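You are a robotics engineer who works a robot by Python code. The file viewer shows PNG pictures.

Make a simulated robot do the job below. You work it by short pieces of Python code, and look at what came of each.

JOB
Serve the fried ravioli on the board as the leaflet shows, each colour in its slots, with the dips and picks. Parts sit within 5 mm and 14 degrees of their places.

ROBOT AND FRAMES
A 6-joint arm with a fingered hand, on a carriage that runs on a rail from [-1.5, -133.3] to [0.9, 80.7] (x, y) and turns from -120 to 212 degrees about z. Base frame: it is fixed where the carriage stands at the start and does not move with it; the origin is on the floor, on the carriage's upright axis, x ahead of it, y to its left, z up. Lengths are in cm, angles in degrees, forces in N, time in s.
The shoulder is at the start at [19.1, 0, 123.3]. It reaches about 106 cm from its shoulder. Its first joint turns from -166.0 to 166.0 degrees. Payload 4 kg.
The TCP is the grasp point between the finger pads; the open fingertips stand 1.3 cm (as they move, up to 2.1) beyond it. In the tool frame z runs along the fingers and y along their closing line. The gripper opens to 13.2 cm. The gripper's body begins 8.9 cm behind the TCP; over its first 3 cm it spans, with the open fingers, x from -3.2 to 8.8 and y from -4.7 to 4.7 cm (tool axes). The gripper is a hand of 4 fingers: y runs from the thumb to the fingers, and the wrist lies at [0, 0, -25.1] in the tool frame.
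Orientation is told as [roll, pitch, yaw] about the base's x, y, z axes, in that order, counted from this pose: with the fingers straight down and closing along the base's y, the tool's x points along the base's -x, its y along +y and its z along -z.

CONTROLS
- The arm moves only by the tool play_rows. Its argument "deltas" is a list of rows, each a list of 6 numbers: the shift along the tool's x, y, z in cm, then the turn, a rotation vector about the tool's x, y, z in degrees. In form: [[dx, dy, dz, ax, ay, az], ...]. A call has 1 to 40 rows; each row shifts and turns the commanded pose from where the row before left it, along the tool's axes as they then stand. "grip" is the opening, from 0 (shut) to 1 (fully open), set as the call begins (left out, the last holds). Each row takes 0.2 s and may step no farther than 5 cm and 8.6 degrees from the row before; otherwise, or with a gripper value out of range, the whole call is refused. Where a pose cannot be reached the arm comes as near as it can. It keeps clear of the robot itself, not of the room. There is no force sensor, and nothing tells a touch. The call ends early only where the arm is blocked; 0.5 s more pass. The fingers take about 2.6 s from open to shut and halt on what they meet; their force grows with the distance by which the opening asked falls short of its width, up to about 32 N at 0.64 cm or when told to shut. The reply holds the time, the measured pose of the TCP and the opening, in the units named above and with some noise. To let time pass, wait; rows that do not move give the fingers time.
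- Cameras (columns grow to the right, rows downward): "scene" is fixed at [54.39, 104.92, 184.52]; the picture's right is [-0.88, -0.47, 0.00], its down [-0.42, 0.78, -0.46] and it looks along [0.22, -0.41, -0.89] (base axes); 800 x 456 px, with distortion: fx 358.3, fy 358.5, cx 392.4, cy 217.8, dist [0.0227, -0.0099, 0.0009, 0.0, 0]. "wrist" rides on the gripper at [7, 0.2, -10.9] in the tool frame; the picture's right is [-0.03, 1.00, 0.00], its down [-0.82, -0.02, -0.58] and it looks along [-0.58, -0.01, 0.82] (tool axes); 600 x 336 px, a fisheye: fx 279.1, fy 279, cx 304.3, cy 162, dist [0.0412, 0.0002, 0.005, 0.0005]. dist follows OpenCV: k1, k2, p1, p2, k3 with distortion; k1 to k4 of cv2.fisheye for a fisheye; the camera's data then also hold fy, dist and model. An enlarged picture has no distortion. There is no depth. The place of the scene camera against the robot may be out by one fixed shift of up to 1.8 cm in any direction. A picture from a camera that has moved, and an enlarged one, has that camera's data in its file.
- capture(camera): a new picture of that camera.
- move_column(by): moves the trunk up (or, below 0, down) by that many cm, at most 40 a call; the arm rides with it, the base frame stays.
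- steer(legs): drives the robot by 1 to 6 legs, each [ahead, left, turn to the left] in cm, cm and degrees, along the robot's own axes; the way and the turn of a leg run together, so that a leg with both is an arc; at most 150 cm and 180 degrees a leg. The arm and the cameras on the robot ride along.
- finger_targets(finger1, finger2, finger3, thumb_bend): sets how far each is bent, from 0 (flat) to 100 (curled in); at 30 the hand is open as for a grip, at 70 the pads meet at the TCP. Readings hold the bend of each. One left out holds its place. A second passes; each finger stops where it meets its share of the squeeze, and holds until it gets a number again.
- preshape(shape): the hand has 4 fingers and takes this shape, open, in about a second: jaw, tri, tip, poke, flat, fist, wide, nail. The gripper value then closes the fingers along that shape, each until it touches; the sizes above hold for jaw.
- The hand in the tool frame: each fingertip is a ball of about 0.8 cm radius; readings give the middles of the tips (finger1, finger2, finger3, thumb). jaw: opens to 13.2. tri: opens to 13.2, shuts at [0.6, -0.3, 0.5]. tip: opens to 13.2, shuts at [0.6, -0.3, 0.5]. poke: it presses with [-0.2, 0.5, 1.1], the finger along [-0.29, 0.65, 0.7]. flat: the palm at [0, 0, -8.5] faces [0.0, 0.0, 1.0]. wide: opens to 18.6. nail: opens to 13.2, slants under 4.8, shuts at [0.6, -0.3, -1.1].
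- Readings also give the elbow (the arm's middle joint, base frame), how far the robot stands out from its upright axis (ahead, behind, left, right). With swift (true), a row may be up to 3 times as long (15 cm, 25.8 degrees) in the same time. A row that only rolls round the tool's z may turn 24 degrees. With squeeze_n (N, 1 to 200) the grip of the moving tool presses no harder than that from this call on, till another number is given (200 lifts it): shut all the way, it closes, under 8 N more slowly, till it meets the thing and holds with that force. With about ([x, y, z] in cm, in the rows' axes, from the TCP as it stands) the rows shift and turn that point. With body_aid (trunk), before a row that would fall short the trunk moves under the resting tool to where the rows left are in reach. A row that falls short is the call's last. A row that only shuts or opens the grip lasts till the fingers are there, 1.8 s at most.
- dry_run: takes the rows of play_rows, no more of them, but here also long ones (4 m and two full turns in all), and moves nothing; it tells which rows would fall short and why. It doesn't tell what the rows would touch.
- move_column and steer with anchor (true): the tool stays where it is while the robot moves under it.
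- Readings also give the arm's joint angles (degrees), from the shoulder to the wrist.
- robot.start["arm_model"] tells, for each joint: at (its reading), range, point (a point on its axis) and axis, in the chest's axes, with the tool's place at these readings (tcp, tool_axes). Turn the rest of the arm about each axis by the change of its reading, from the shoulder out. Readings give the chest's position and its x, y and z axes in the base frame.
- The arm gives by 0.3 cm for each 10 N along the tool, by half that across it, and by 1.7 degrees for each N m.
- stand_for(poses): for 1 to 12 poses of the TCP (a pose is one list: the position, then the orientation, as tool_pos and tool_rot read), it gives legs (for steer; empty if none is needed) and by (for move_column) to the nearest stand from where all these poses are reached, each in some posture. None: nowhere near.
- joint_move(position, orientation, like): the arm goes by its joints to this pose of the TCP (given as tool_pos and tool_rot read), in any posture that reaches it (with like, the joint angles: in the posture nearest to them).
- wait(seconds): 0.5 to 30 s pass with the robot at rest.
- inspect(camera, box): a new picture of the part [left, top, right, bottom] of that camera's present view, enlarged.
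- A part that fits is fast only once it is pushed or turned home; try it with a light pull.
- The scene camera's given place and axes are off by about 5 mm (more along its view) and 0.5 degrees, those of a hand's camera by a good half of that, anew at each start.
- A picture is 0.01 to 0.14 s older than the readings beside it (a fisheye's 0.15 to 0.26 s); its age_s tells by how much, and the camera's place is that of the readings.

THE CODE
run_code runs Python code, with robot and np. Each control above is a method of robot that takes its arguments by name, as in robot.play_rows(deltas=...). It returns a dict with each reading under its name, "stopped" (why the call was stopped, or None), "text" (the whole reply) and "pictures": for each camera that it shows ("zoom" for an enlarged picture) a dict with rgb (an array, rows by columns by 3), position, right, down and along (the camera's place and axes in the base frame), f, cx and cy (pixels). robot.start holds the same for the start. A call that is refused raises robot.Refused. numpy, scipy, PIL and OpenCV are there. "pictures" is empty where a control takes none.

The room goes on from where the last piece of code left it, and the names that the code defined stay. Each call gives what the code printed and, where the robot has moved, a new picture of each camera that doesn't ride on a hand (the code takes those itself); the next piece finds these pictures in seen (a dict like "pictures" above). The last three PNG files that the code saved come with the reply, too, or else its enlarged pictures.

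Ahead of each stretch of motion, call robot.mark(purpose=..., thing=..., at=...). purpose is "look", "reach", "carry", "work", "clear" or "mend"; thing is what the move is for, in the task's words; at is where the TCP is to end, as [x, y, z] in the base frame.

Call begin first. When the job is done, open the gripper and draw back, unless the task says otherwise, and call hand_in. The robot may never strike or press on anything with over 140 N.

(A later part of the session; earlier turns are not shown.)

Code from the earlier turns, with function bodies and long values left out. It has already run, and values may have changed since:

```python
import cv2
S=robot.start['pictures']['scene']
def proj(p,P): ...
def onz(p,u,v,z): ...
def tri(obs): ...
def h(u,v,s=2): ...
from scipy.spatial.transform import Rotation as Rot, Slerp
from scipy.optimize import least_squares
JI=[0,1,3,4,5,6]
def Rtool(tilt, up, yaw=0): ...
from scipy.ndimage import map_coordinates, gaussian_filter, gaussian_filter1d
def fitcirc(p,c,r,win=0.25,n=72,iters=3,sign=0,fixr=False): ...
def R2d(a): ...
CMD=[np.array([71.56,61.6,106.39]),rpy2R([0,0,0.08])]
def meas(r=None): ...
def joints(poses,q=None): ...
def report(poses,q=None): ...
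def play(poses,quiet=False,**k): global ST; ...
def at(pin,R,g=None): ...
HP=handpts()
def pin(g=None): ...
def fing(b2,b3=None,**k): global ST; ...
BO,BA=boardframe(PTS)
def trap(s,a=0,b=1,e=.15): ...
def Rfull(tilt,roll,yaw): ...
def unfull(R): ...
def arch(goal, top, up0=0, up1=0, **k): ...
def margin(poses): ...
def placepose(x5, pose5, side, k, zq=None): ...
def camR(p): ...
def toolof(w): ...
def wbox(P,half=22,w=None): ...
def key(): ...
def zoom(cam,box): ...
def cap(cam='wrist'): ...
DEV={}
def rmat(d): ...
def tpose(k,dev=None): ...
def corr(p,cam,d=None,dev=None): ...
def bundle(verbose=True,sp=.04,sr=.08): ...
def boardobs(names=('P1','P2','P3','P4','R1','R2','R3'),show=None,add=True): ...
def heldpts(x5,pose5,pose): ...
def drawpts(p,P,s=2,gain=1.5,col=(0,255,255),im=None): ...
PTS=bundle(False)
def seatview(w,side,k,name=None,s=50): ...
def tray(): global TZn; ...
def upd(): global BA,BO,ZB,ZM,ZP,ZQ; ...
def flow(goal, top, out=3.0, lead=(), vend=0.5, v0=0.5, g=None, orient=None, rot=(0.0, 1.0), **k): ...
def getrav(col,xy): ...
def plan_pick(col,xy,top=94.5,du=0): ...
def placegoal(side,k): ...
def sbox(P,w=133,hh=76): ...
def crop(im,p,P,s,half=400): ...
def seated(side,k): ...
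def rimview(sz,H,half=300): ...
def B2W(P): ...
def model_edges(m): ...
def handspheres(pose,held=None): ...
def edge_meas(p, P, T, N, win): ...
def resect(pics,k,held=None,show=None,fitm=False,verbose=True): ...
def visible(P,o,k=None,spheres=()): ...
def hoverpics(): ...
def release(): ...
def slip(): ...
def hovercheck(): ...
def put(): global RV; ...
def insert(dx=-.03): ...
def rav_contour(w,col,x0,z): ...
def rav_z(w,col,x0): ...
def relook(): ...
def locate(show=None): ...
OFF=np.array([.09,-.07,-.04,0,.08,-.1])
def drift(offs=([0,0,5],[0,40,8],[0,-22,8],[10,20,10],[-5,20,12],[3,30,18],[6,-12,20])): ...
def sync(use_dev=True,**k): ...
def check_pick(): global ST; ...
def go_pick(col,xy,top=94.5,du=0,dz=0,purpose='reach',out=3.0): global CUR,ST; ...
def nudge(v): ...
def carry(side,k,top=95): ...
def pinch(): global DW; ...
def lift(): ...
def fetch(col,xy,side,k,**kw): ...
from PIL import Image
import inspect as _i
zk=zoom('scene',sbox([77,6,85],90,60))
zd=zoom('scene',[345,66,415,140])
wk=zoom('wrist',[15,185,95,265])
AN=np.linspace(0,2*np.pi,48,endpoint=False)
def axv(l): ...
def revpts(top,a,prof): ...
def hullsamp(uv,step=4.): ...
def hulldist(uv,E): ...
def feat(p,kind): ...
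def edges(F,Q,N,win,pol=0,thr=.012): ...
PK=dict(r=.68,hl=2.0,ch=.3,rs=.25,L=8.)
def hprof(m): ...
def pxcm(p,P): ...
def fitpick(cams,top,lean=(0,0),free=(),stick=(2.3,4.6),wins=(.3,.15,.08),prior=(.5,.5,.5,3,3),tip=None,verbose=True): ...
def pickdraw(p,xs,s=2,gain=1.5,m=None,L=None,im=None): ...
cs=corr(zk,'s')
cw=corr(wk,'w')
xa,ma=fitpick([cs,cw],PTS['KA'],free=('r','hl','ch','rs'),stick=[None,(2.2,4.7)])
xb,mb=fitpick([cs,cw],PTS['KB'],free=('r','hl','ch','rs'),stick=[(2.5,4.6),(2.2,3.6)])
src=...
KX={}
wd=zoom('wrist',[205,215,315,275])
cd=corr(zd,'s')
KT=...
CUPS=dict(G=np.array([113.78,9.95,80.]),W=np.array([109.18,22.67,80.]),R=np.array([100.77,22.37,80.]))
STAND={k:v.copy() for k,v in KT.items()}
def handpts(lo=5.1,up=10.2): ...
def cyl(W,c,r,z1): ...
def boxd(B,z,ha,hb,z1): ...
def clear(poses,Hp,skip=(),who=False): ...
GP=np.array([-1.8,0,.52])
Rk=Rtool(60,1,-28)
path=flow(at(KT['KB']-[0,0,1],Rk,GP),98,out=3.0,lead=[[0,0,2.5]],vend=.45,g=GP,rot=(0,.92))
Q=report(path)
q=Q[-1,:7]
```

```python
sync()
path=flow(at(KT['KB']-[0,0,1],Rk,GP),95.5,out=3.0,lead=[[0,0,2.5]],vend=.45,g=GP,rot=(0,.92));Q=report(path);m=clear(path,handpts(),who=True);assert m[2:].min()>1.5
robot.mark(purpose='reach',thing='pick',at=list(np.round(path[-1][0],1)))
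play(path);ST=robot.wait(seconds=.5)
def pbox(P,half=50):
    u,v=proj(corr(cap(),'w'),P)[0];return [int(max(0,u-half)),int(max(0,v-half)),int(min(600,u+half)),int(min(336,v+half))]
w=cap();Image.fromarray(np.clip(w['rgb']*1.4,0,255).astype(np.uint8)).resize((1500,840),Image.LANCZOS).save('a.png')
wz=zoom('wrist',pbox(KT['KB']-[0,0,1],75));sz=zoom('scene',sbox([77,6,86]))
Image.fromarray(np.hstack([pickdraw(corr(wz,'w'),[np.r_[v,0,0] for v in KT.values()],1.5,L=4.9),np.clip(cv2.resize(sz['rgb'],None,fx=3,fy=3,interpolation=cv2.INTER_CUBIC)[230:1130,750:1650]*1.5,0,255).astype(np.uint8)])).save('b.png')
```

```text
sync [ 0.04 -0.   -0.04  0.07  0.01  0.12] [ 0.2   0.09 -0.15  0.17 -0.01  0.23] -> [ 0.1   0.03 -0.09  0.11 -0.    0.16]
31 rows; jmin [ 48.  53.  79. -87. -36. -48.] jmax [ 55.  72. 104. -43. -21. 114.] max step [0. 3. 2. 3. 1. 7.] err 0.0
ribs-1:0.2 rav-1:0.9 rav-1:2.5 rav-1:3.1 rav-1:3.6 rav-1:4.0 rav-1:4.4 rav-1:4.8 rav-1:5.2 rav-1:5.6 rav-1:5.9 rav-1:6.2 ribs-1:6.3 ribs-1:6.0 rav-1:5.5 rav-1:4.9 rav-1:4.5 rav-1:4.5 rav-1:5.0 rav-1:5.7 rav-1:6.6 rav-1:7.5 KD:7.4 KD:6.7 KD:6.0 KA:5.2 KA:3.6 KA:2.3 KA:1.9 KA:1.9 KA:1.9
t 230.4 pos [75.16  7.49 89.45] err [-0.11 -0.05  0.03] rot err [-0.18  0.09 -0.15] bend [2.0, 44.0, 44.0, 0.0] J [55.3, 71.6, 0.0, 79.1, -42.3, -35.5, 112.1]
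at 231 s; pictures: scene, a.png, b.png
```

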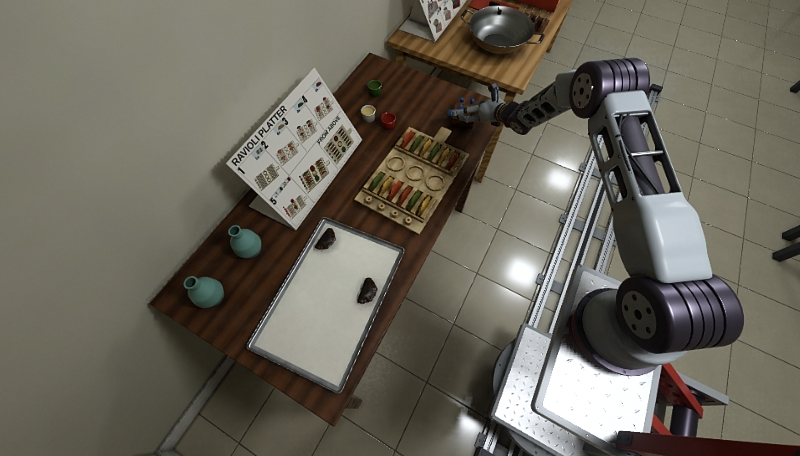

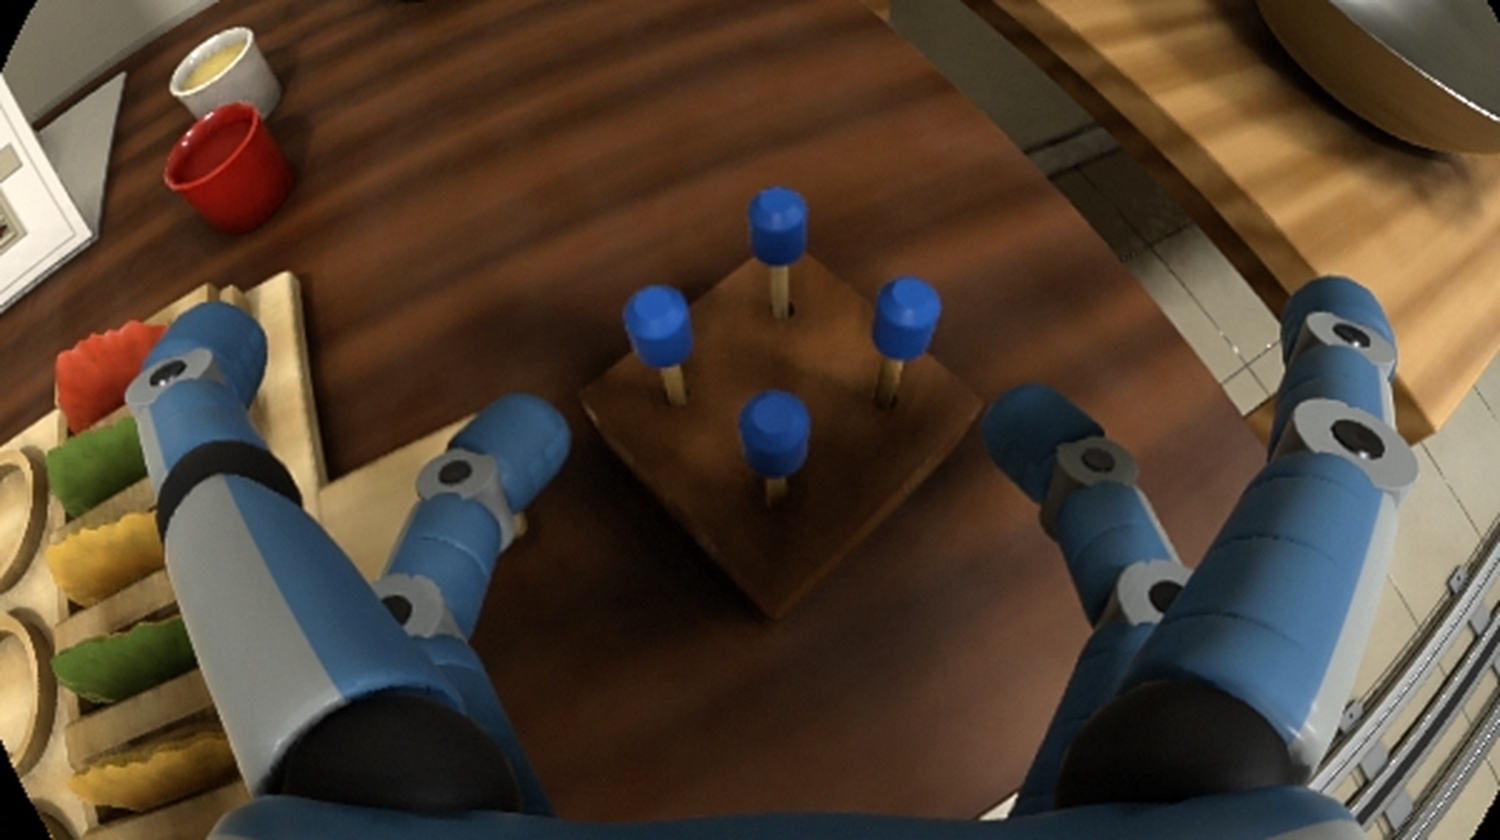

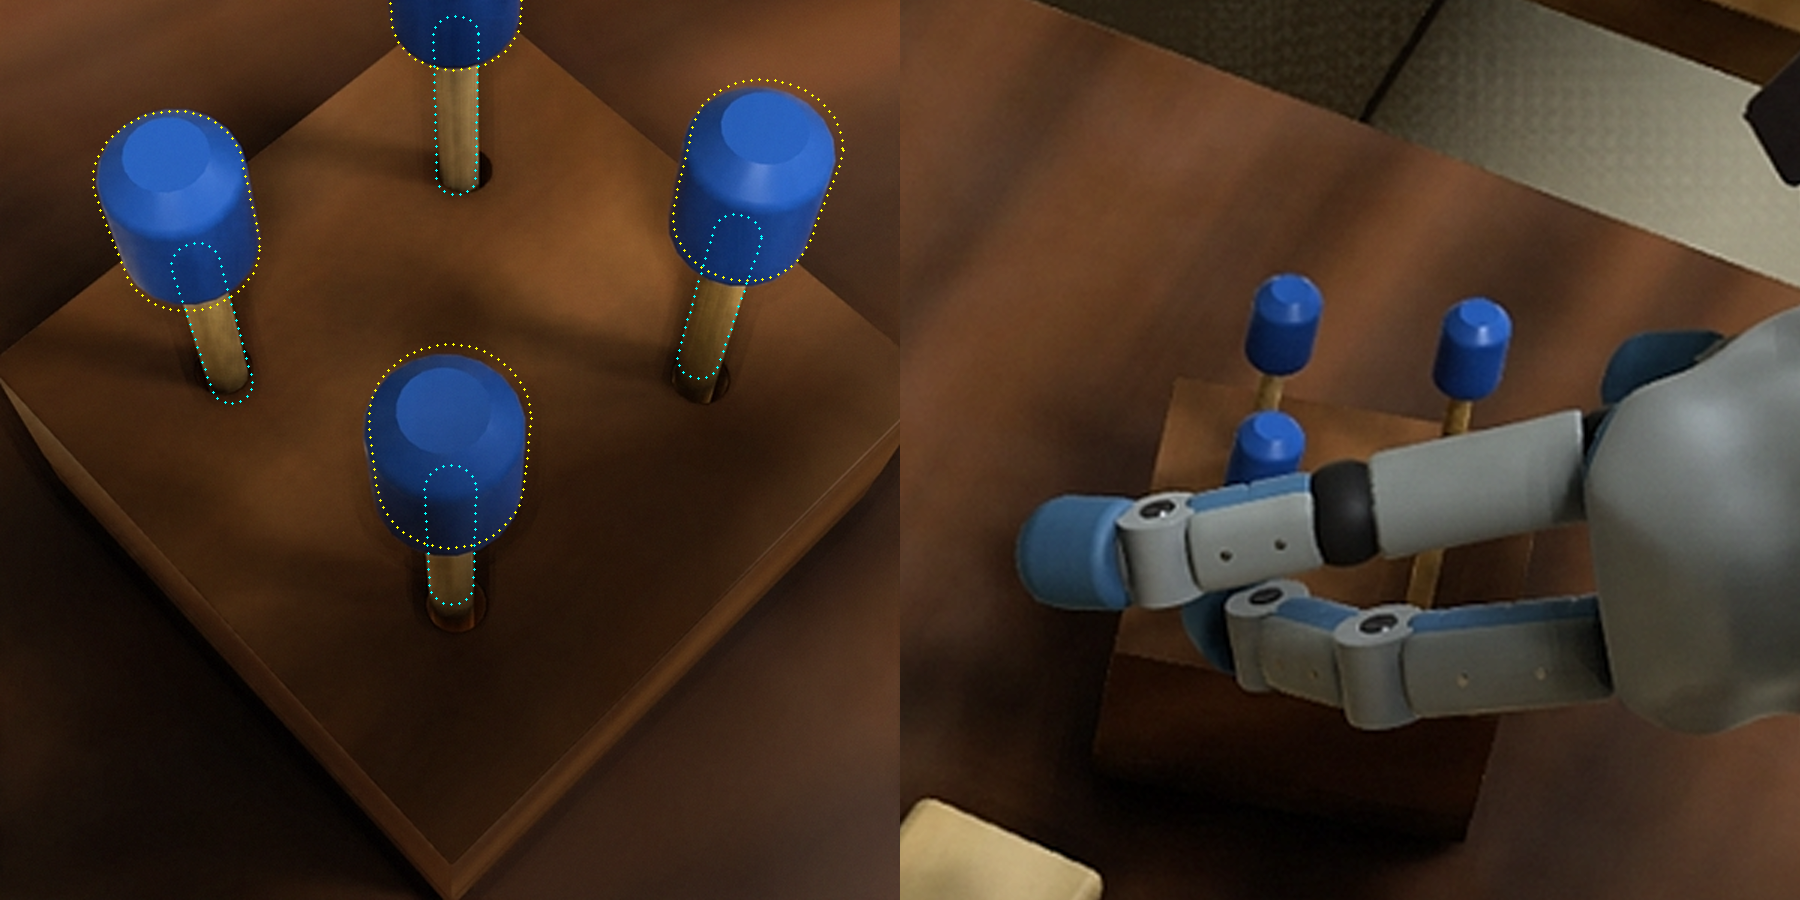

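```python
wz2=zoom('wrist',[235,65,390,220]);c2=corr(wz2,'w');X2={}
for k,v in KT.items(): X2[k]=fitpick([c2],v,stick=(2.2,4.5),prior=(.5,.5,.05,4,4))[0]
Image.fromarray(pickdraw(c2,X2.values(),2,L=4.9)).save('a.png')
def pickoff(x):
    a=axv(x[3:5]);P=pin(GP);s=(x[:3]-P)@a;d=x[:3]-s*a-P;fw=CMD[1][:,2]*[1,1,0];fw/=np.linalg.norm(fw);return np.array([d@fw,d@np.cross([0,0,1],fw),s])
print('fwd,left,below top',pickoff(X2['KB']))
```

```text
pick [74.8   7.83 88.6 ] lean [-0.62  0.88] {} n 64 med 0.005
pick [75.81  3.97 88.58] lean [-1.38  2.56] {} n 78 med 0.004
pick [78.04  8.83 88.82] lean [-6.78  0.68] {} n 71 med 0.003
pick [79.39  5.19 88.6 ] lean [-4.59  3.5 ] {} n 84 med 0.004
fwd,left,below top [-0.08  0.03  1.01]
at 231 s; pictures: a.png
```

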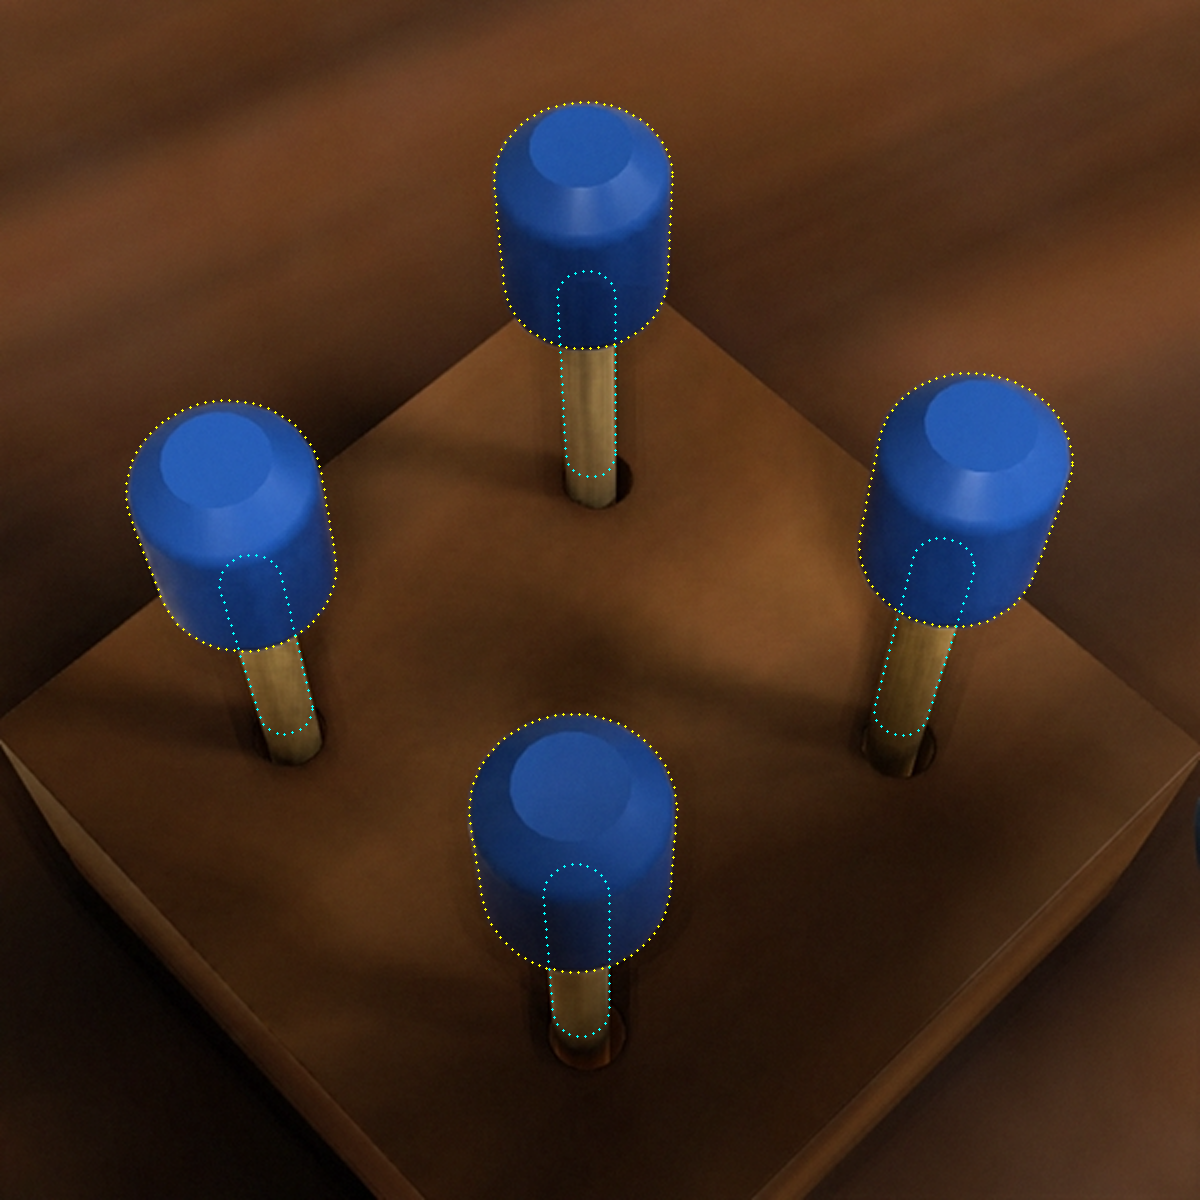

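```python
fing(70)
HB=[265,130,355,220]
wz3=zoom('wrist',HB);c3=corr(wz3,'w')
Image.fromarray(pickdraw(c3,[X2['KB']],2,L=4.9)).save('a.png');print(ST['fingertips'],ST['opening'])
```

```text
t 232.2 [2.0, 55.0, 55.0, 0.0] [[-1.82, 3.22, 0.81], [-1.8, -3.22, 0.74]] [75.16, 7.49, 89.44] None
[[1.77, 10.18, -1.29], [-1.82, 3.22, 0.81], [-1.8, -3.22, 0.74], [1.84, -10.08, -1.38]] 18.88
at 232 s; pictures: scene, a.png
```

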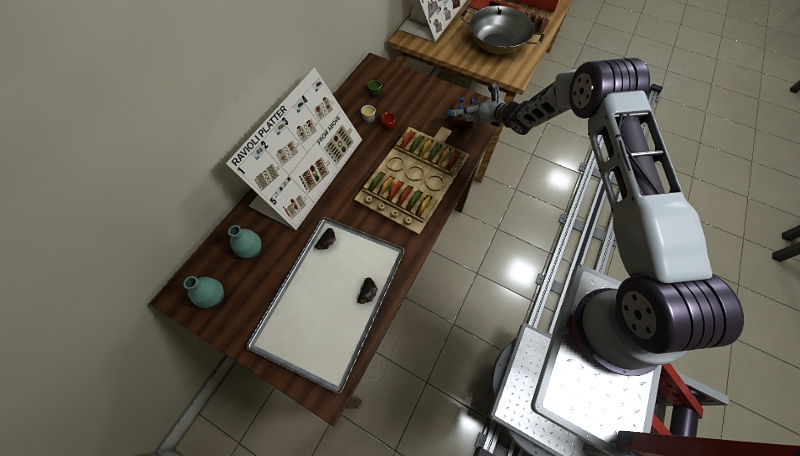

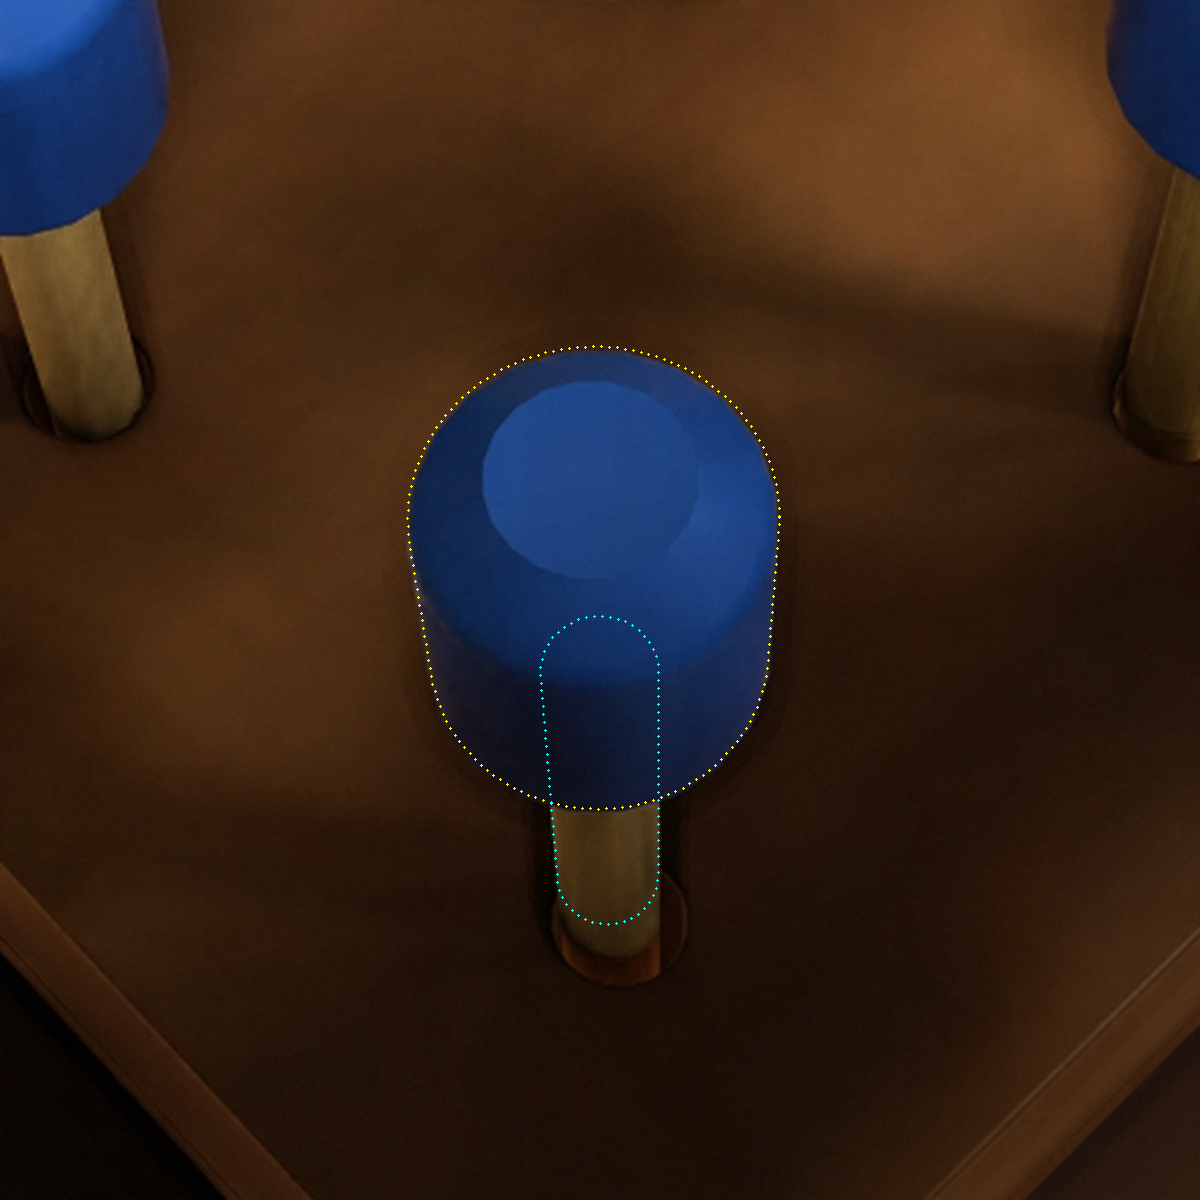

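```python
ST=robot.wait(seconds=.5);print(ST['time'],ST['bend'],ST['fingertips'],ST['tool_pos'])
wz3=zoom('wrist',HB);c3=corr(wz3,'w')
Image.fromarray(pickdraw(c3,[X2['KB']],2,L=4.9)).save('a.png')
```

```text
232.7 [2.0, 60.0, 60.0, 0.0] [[1.77, 10.18, -1.29], [-1.8, 2.25, 0.83], [-1.73, -2.42, 0.84], [1.84, -10.08, -1.38]] [75.16, 7.49, 89.44]
at 233 s; pictures: scene, a.png
```

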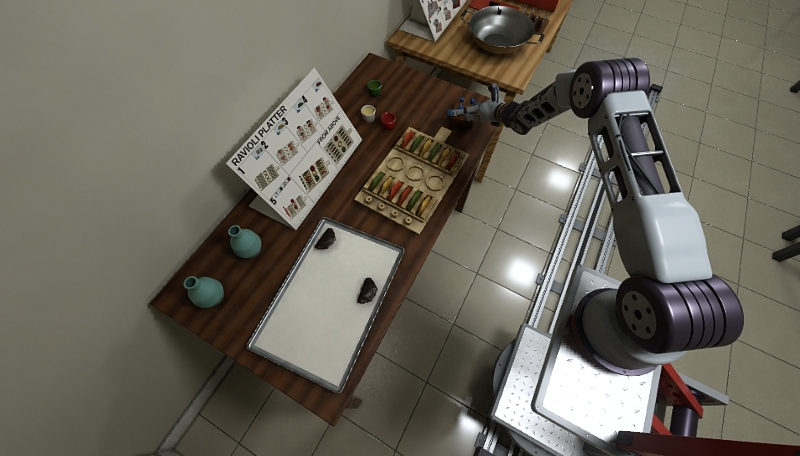

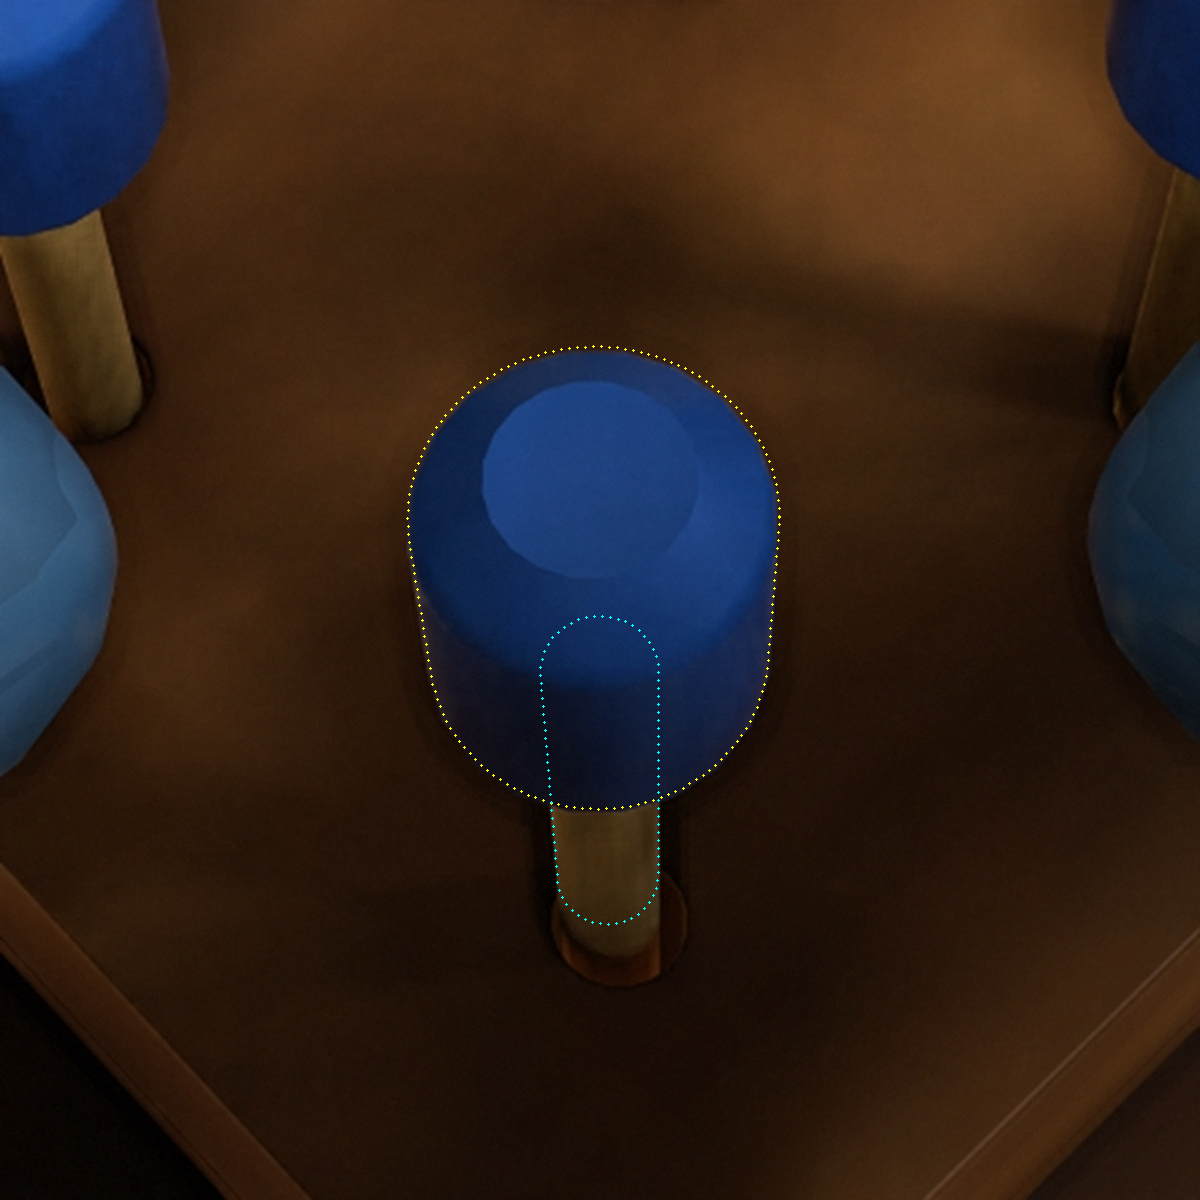

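```python
GP=np.array([-1.8,0,.7]);o=pickoff(X2['KB']);print(o)
fw=CMD[1][:,2]*[1,1,0];fw/=np.linalg.norm(fw)
play([(CMD[0]+fw*o[0]*.8,CMD[1].copy())]+[(CMD[0]+fw*o[0]*.8,CMD[1].copy())]*2);print(ST['bend'],ST['fingertips'])
wz3=zoom('wrist',HB);c3=corr(wz3,'w')
Image.fromarray(pickdraw(c3,[X2['KB']],2,L=4.9)).save('a.png')
```

```text
[-0.24  0.03  1.1 ]
t 233.8 pos [75.1   7.56 89.5 ] err [ 0.   -0.07  0.08] rot err [-0.18  0.09 -0.15] bend [2.0, 67.0, 66.0, 0.0] J [55.4, 71.6, 0.0, 79.4, -42.2, -35.7, 111.9]
[2.0, 67.0, 66.0, 0.0] [[1.77, 10.18, -1.29], [-1.69, 1.21, 0.66], [-1.82, -1.34, 0.65], [1.84, -10.08, -1.38]]
at 234 s; pictures: scene, a.png
```

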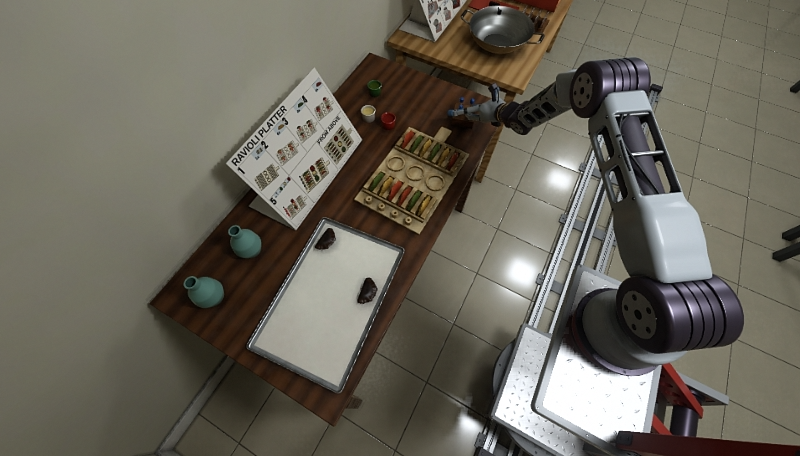

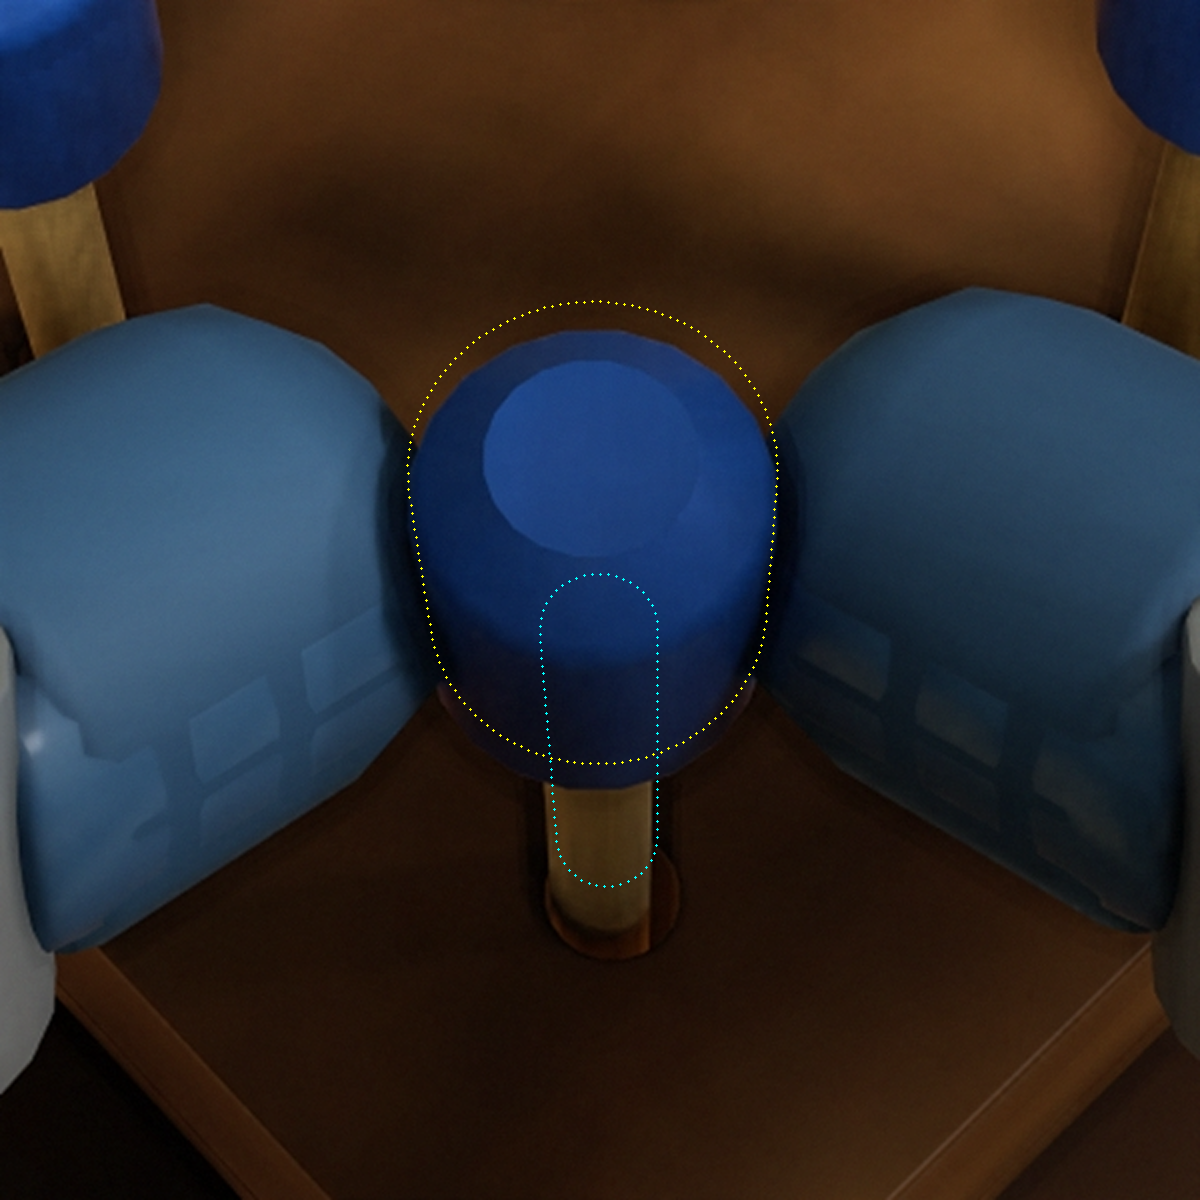

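```python
GP=np.array([-1.8,0,.66]);SO=corr(S,'s')['position']
def occl(pose,P,Hp):
    W=Hp[:,:3]@pose[1].T+pose[0];d=SO-P;d/=np.linalg.norm(d);v=W-P;return (np.linalg.norm(v-(v@d)[:,None]*d,axis=1)-Hp[:,3]).min()
for P in('P4','P3','P2','P1'):
    print(P,[(yw,round(float(min(occl(at(PTS[P]+[0,0,7.8],Rtool(60,1,yw),GP),PTS[P]+[0,0,dz],handpts(1.3)) for dz in(0,.8,1.5))),1)) for yw in(-40,-28,-20,-10,0,10,20,30)])
```

```text
P4 [(-40, -0.2), (-28, -0.5), (-20, -1.0), (-10, -1.0), (0, -0.6), (10, -0.9), (20, -0.7), (30, 0.2)]
P3 [(-40, -0.6), (-28, -0.5), (-20, -0.8), (-10, -0.9), (0, -0.7), (10, -0.8), (20, -0.1), (30, 0.7)]
P2 [(-40, -0.9), (-28, -0.4), (-20, -0.9), (-10, -0.9), (0, -0.9), (10, -0.3), (20, 0.3), (30, 0.8)]
P1 [(-40, -0.7), (-28, -0.7), (-20, -1.0), (-10, -0.8), (0, -0.7), (10, -0.0), (20, 0.4), (30, 0.8)]
at 234 s; pictures: none, as the robot has not moved
```

```python
def heldpick(top_t,a_t,L=8.):
    return np.array([np.r_[top_t-s*a_t,.7 if s<2 else .25] for s in np.linspace(.7,L-.25,12)])
def pickgoal(P,top_t,a_t,ztip,yaw=30,L=8.):
    R=Rtool(60,1,yaw);a=R@a_t;w=np.cross(a,[0,0,1]);R=Rot.from_rotvec(w/(np.linalg.norm(w)+1e-12)*np.arcsin(np.linalg.norm(w))).as_matrix()@R
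    return (np.r_[PTS[P][:2],ztip]-R@(top_t-L*a_t),R)
def carrypick(name,P,a_w,below=1.05,gap=1.1,top=100,out=4.2):
    global ST,HK
    a_t=CMD[1].T@a_w;top_t=GP+below*a_t;HK=dict(P=P,top=top_t,a=a_t,name=name);STAND.pop(name,None)
    goal=pickgoal(P,top_t,a_t,83.4+gap);Ra=CMD[1].copy();wv=Rot.from_matrix(goal[1]@Ra.T).as_rotvec()
    path=flow(goal,top,out=out,lead=[[0,0,2.]],vend=.6,v0=.6,g=GP,orient=lambda t:Rot.from_rotvec(wv*t).as_matrix()@Ra,rot=(.08,.95))
    Q=report(path);m=clear(path,handpts(1.3));m2=clear(path,heldpick(top_t,a_t),who=True);print('hand',m.min())
    i=int(np.argmax(m2>.3));assert i<6 and m2[i+2:-3].min()>1.2 and m.min()>.8 and Q[:,7].max()<.05 and np.abs(np.diff(Q[:,:7],axis=0)).max()<20
    robot.mark(purpose='carry',thing='pick',at=list(np.round(goal[0]-[0,0,gap+1.9],1)))
    play(path);ST=robot.wait(seconds=.5)
def heldx(): 
    a=CMD[1]@HK['a'];return np.r_[CMD[0]+CMD[1]@HK['top'],np.degrees(np.arctan(a[:2]/a[2]))]
def circ(c,r,n=36): a=np.linspace(0,2*np.pi,n,endpoint=False);return c+r*np.stack([np.cos(a),np.sin(a),0*a],-1)
HB=[265,150,355,240]
carrypick('KB','P4',axv([3.3,-.5]))
wz=zoom('wrist',HB);sz=zoom('scene',sbox(PTS['P4']+[0,0,3]));cw=corr(wz,'w');cs=corr(sz,'s')
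A=drawpts(cw,circ(PTS['P4'],1),1.5,im=pickdraw(cw,[heldx()],1.5),col=(255,0,0));B=drawpts(cs,circ(PTS['P4'],1),6,im=pickdraw(cs,[heldx()],6),col=(255,0,0))
Image.fromarray(np.hstack([A,crop(B,cs,PTS['P4']+[0,0,2],6,450)])).save('a.png')
```

```text
20 rows; jmin [ 27.  52.  80. -70. -54. 113.] jmax [ 55.  71. 105. -43. -34. 118.] max step [3. 4. 4. 6. 2. 2.] err 0.001
block:-2.2 block:-0.6 KD:2.7 KD:2.7 KD:5.4 rav-1:8.7 rav-1:7.0 rav-1:6.4 rav-1:6.8 rav-1:7.4 rav-1:9.3 rav1:9.2 rav1:7.1 rav1:6.0 rav1:5.0 rav1:4.5 rav1:4.2 P4:2.7 P4:1.7 P4:1.1
hand 1.4187343358300146
t 238.2 pos [90.44 55.87 93.4 ] err [0.46 0.04 0.05] rot err [-0.11 -0.03 -0.07] bend [2.0, 67.0, 66.0, 0.0] J [26.5, 63.9, 0.0, 94.9, -68.8, -53.4, 113.3]
at 239 s; pictures: scene, a.png
```

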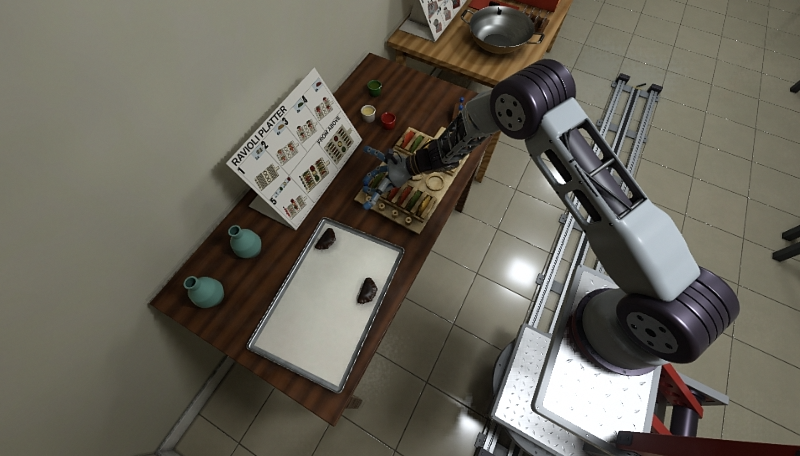

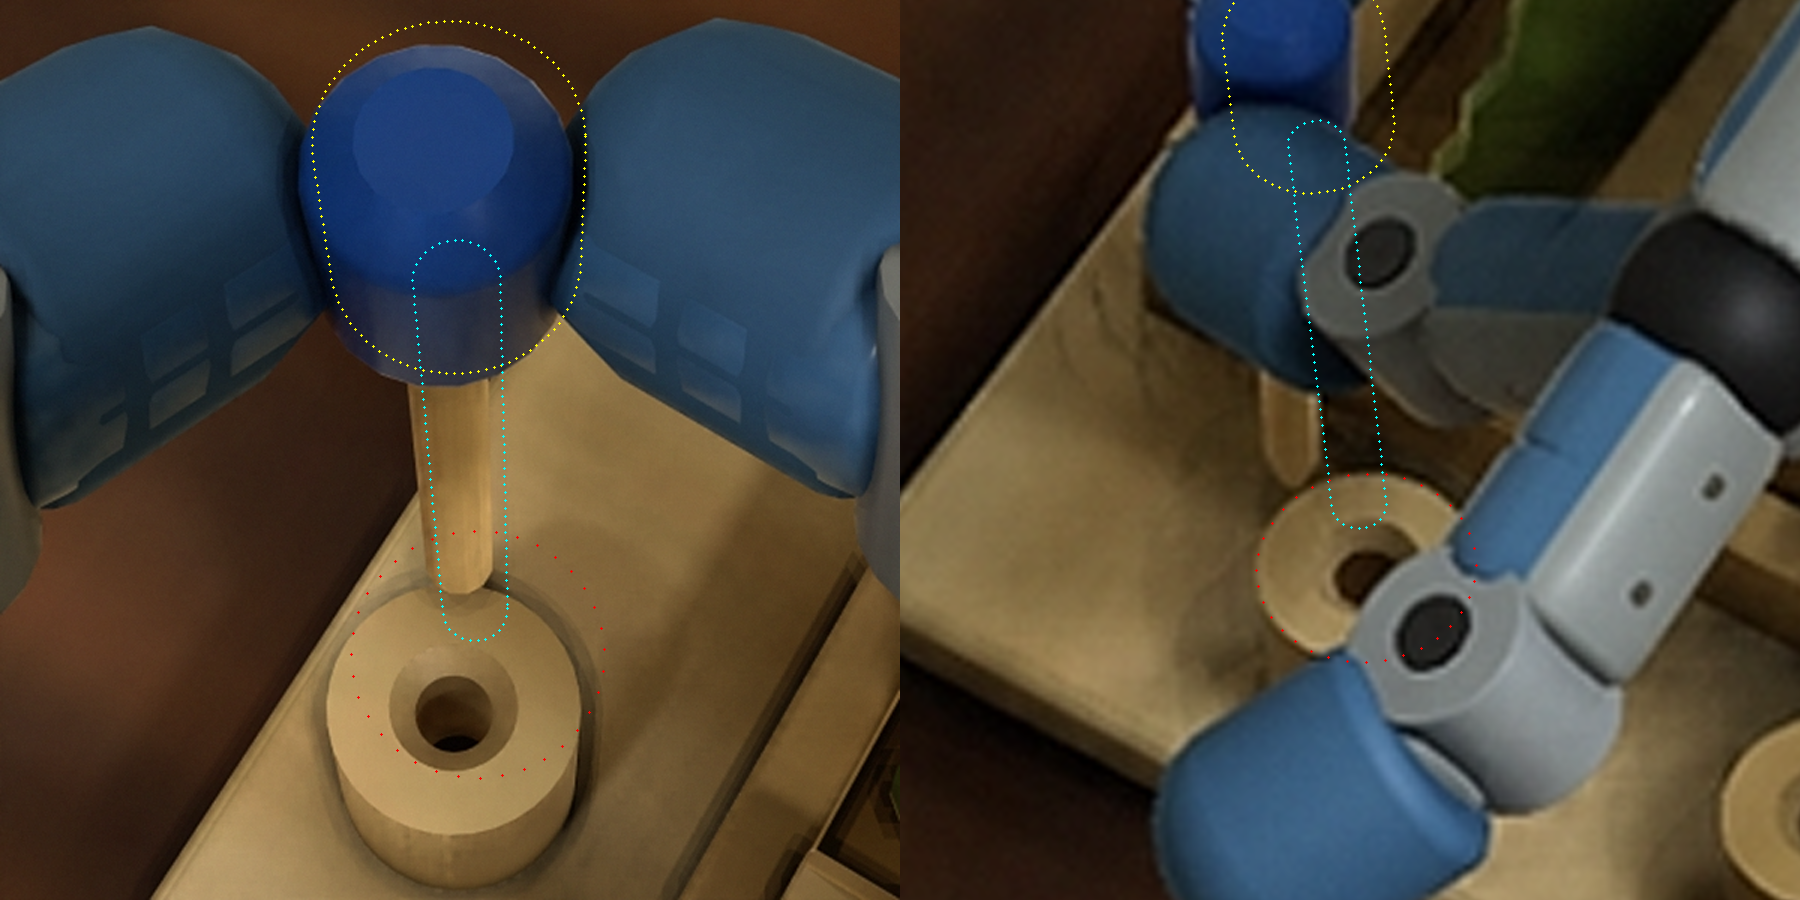

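```python
def handspheres(pose,held=None):
    t,R=pose;F=np.abs(np.array(ST['fingertips'])[:,1]);Hp=handpts((F[1]+F[2])/2,(F[0]+F[3])/2);Hp=Hp[Hp[:,2]>-9]
    sp=[(t+R@q[:3],q[3]+.4) for q in Hp]
    if held is not None: sp+=[(t+R@q[:3],q[3]+.25) for q in held]
    return sp
k=key();DEV[k]=np.r_[meas()[0]-CMD[0]-OFF[:3],0,0,0]
pics=[zoom('wrist',b) for b in([230,20,430,220],[330,100,530,300],[210,130,410,330])]
DEV[k]=resect(pics,k,heldpick(HK['top'],HK['a']),show='b.png')[0];print('reading',meas()[0]-CMD[0]-OFF[:3])
cw=corr(wz,'w');print('post wrist',fitcirc(cw,PTS['P4'],1.0,win=.2),fitcirc(cw,PTS['P4'],.51,win=.12),PTS['P4']);print('post scene',fitcirc(cs,PTS['P4'],1.0,win=.15,fixr=True))
def patch(p,P,half,s,gain=1.6):
    u,v=proj(p,P)[0];u0,v0=int(u-half),int(v-half);im=np.clip(p['rgb']*gain,0,255).astype(np.uint8)[v0:v0+2*half,u0:u0+2*half]
    q=dict(p);q['rgb']=cv2.resize(im,None,fx=s,fy=s,interpolation=cv2.INTER_CUBIC);q['f']=p['f']*s;q['cx']=(p['cx']-u0+.5)*s-.5;q['cy']=(p['cy']-v0+.5)*s-.5
    if 'fy' in q and q['fy']: q['fy']=p['fy']*s
    return q
pa=patch(cw,PTS['P4']+[0,0,1],150,3,1.4);pb=patch(cs,PTS['P4']+[0,0,4],56,8)
Image.fromarray(np.hstack([pa['rgb'][:896],pb['rgb']])).save('a.png')
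```

```text
resect 53 [ 0.44  0.02  0.13  0.07 -0.01  0.15] sd [0.04 0.05 0.06] n 81 med 0.011 {}
reading [0.37 0.11 0.11]
post wrist (array([89.75, 55.75, 83.4 ]), np.float64(1.000245108356991), np.float64(0.0019345162214662768)) (array([89.76, 55.75, 83.4 ]), np.float64(0.5078271123071295), np.float64(0.0005702333004716546)) [89.76 55.75 83.4 ]
post scene (array([89.78, 55.75, 83.4 ]), 1.0, np.float64(0.00852809424042672))
at 239 s; pictures: b.png, a.png
```

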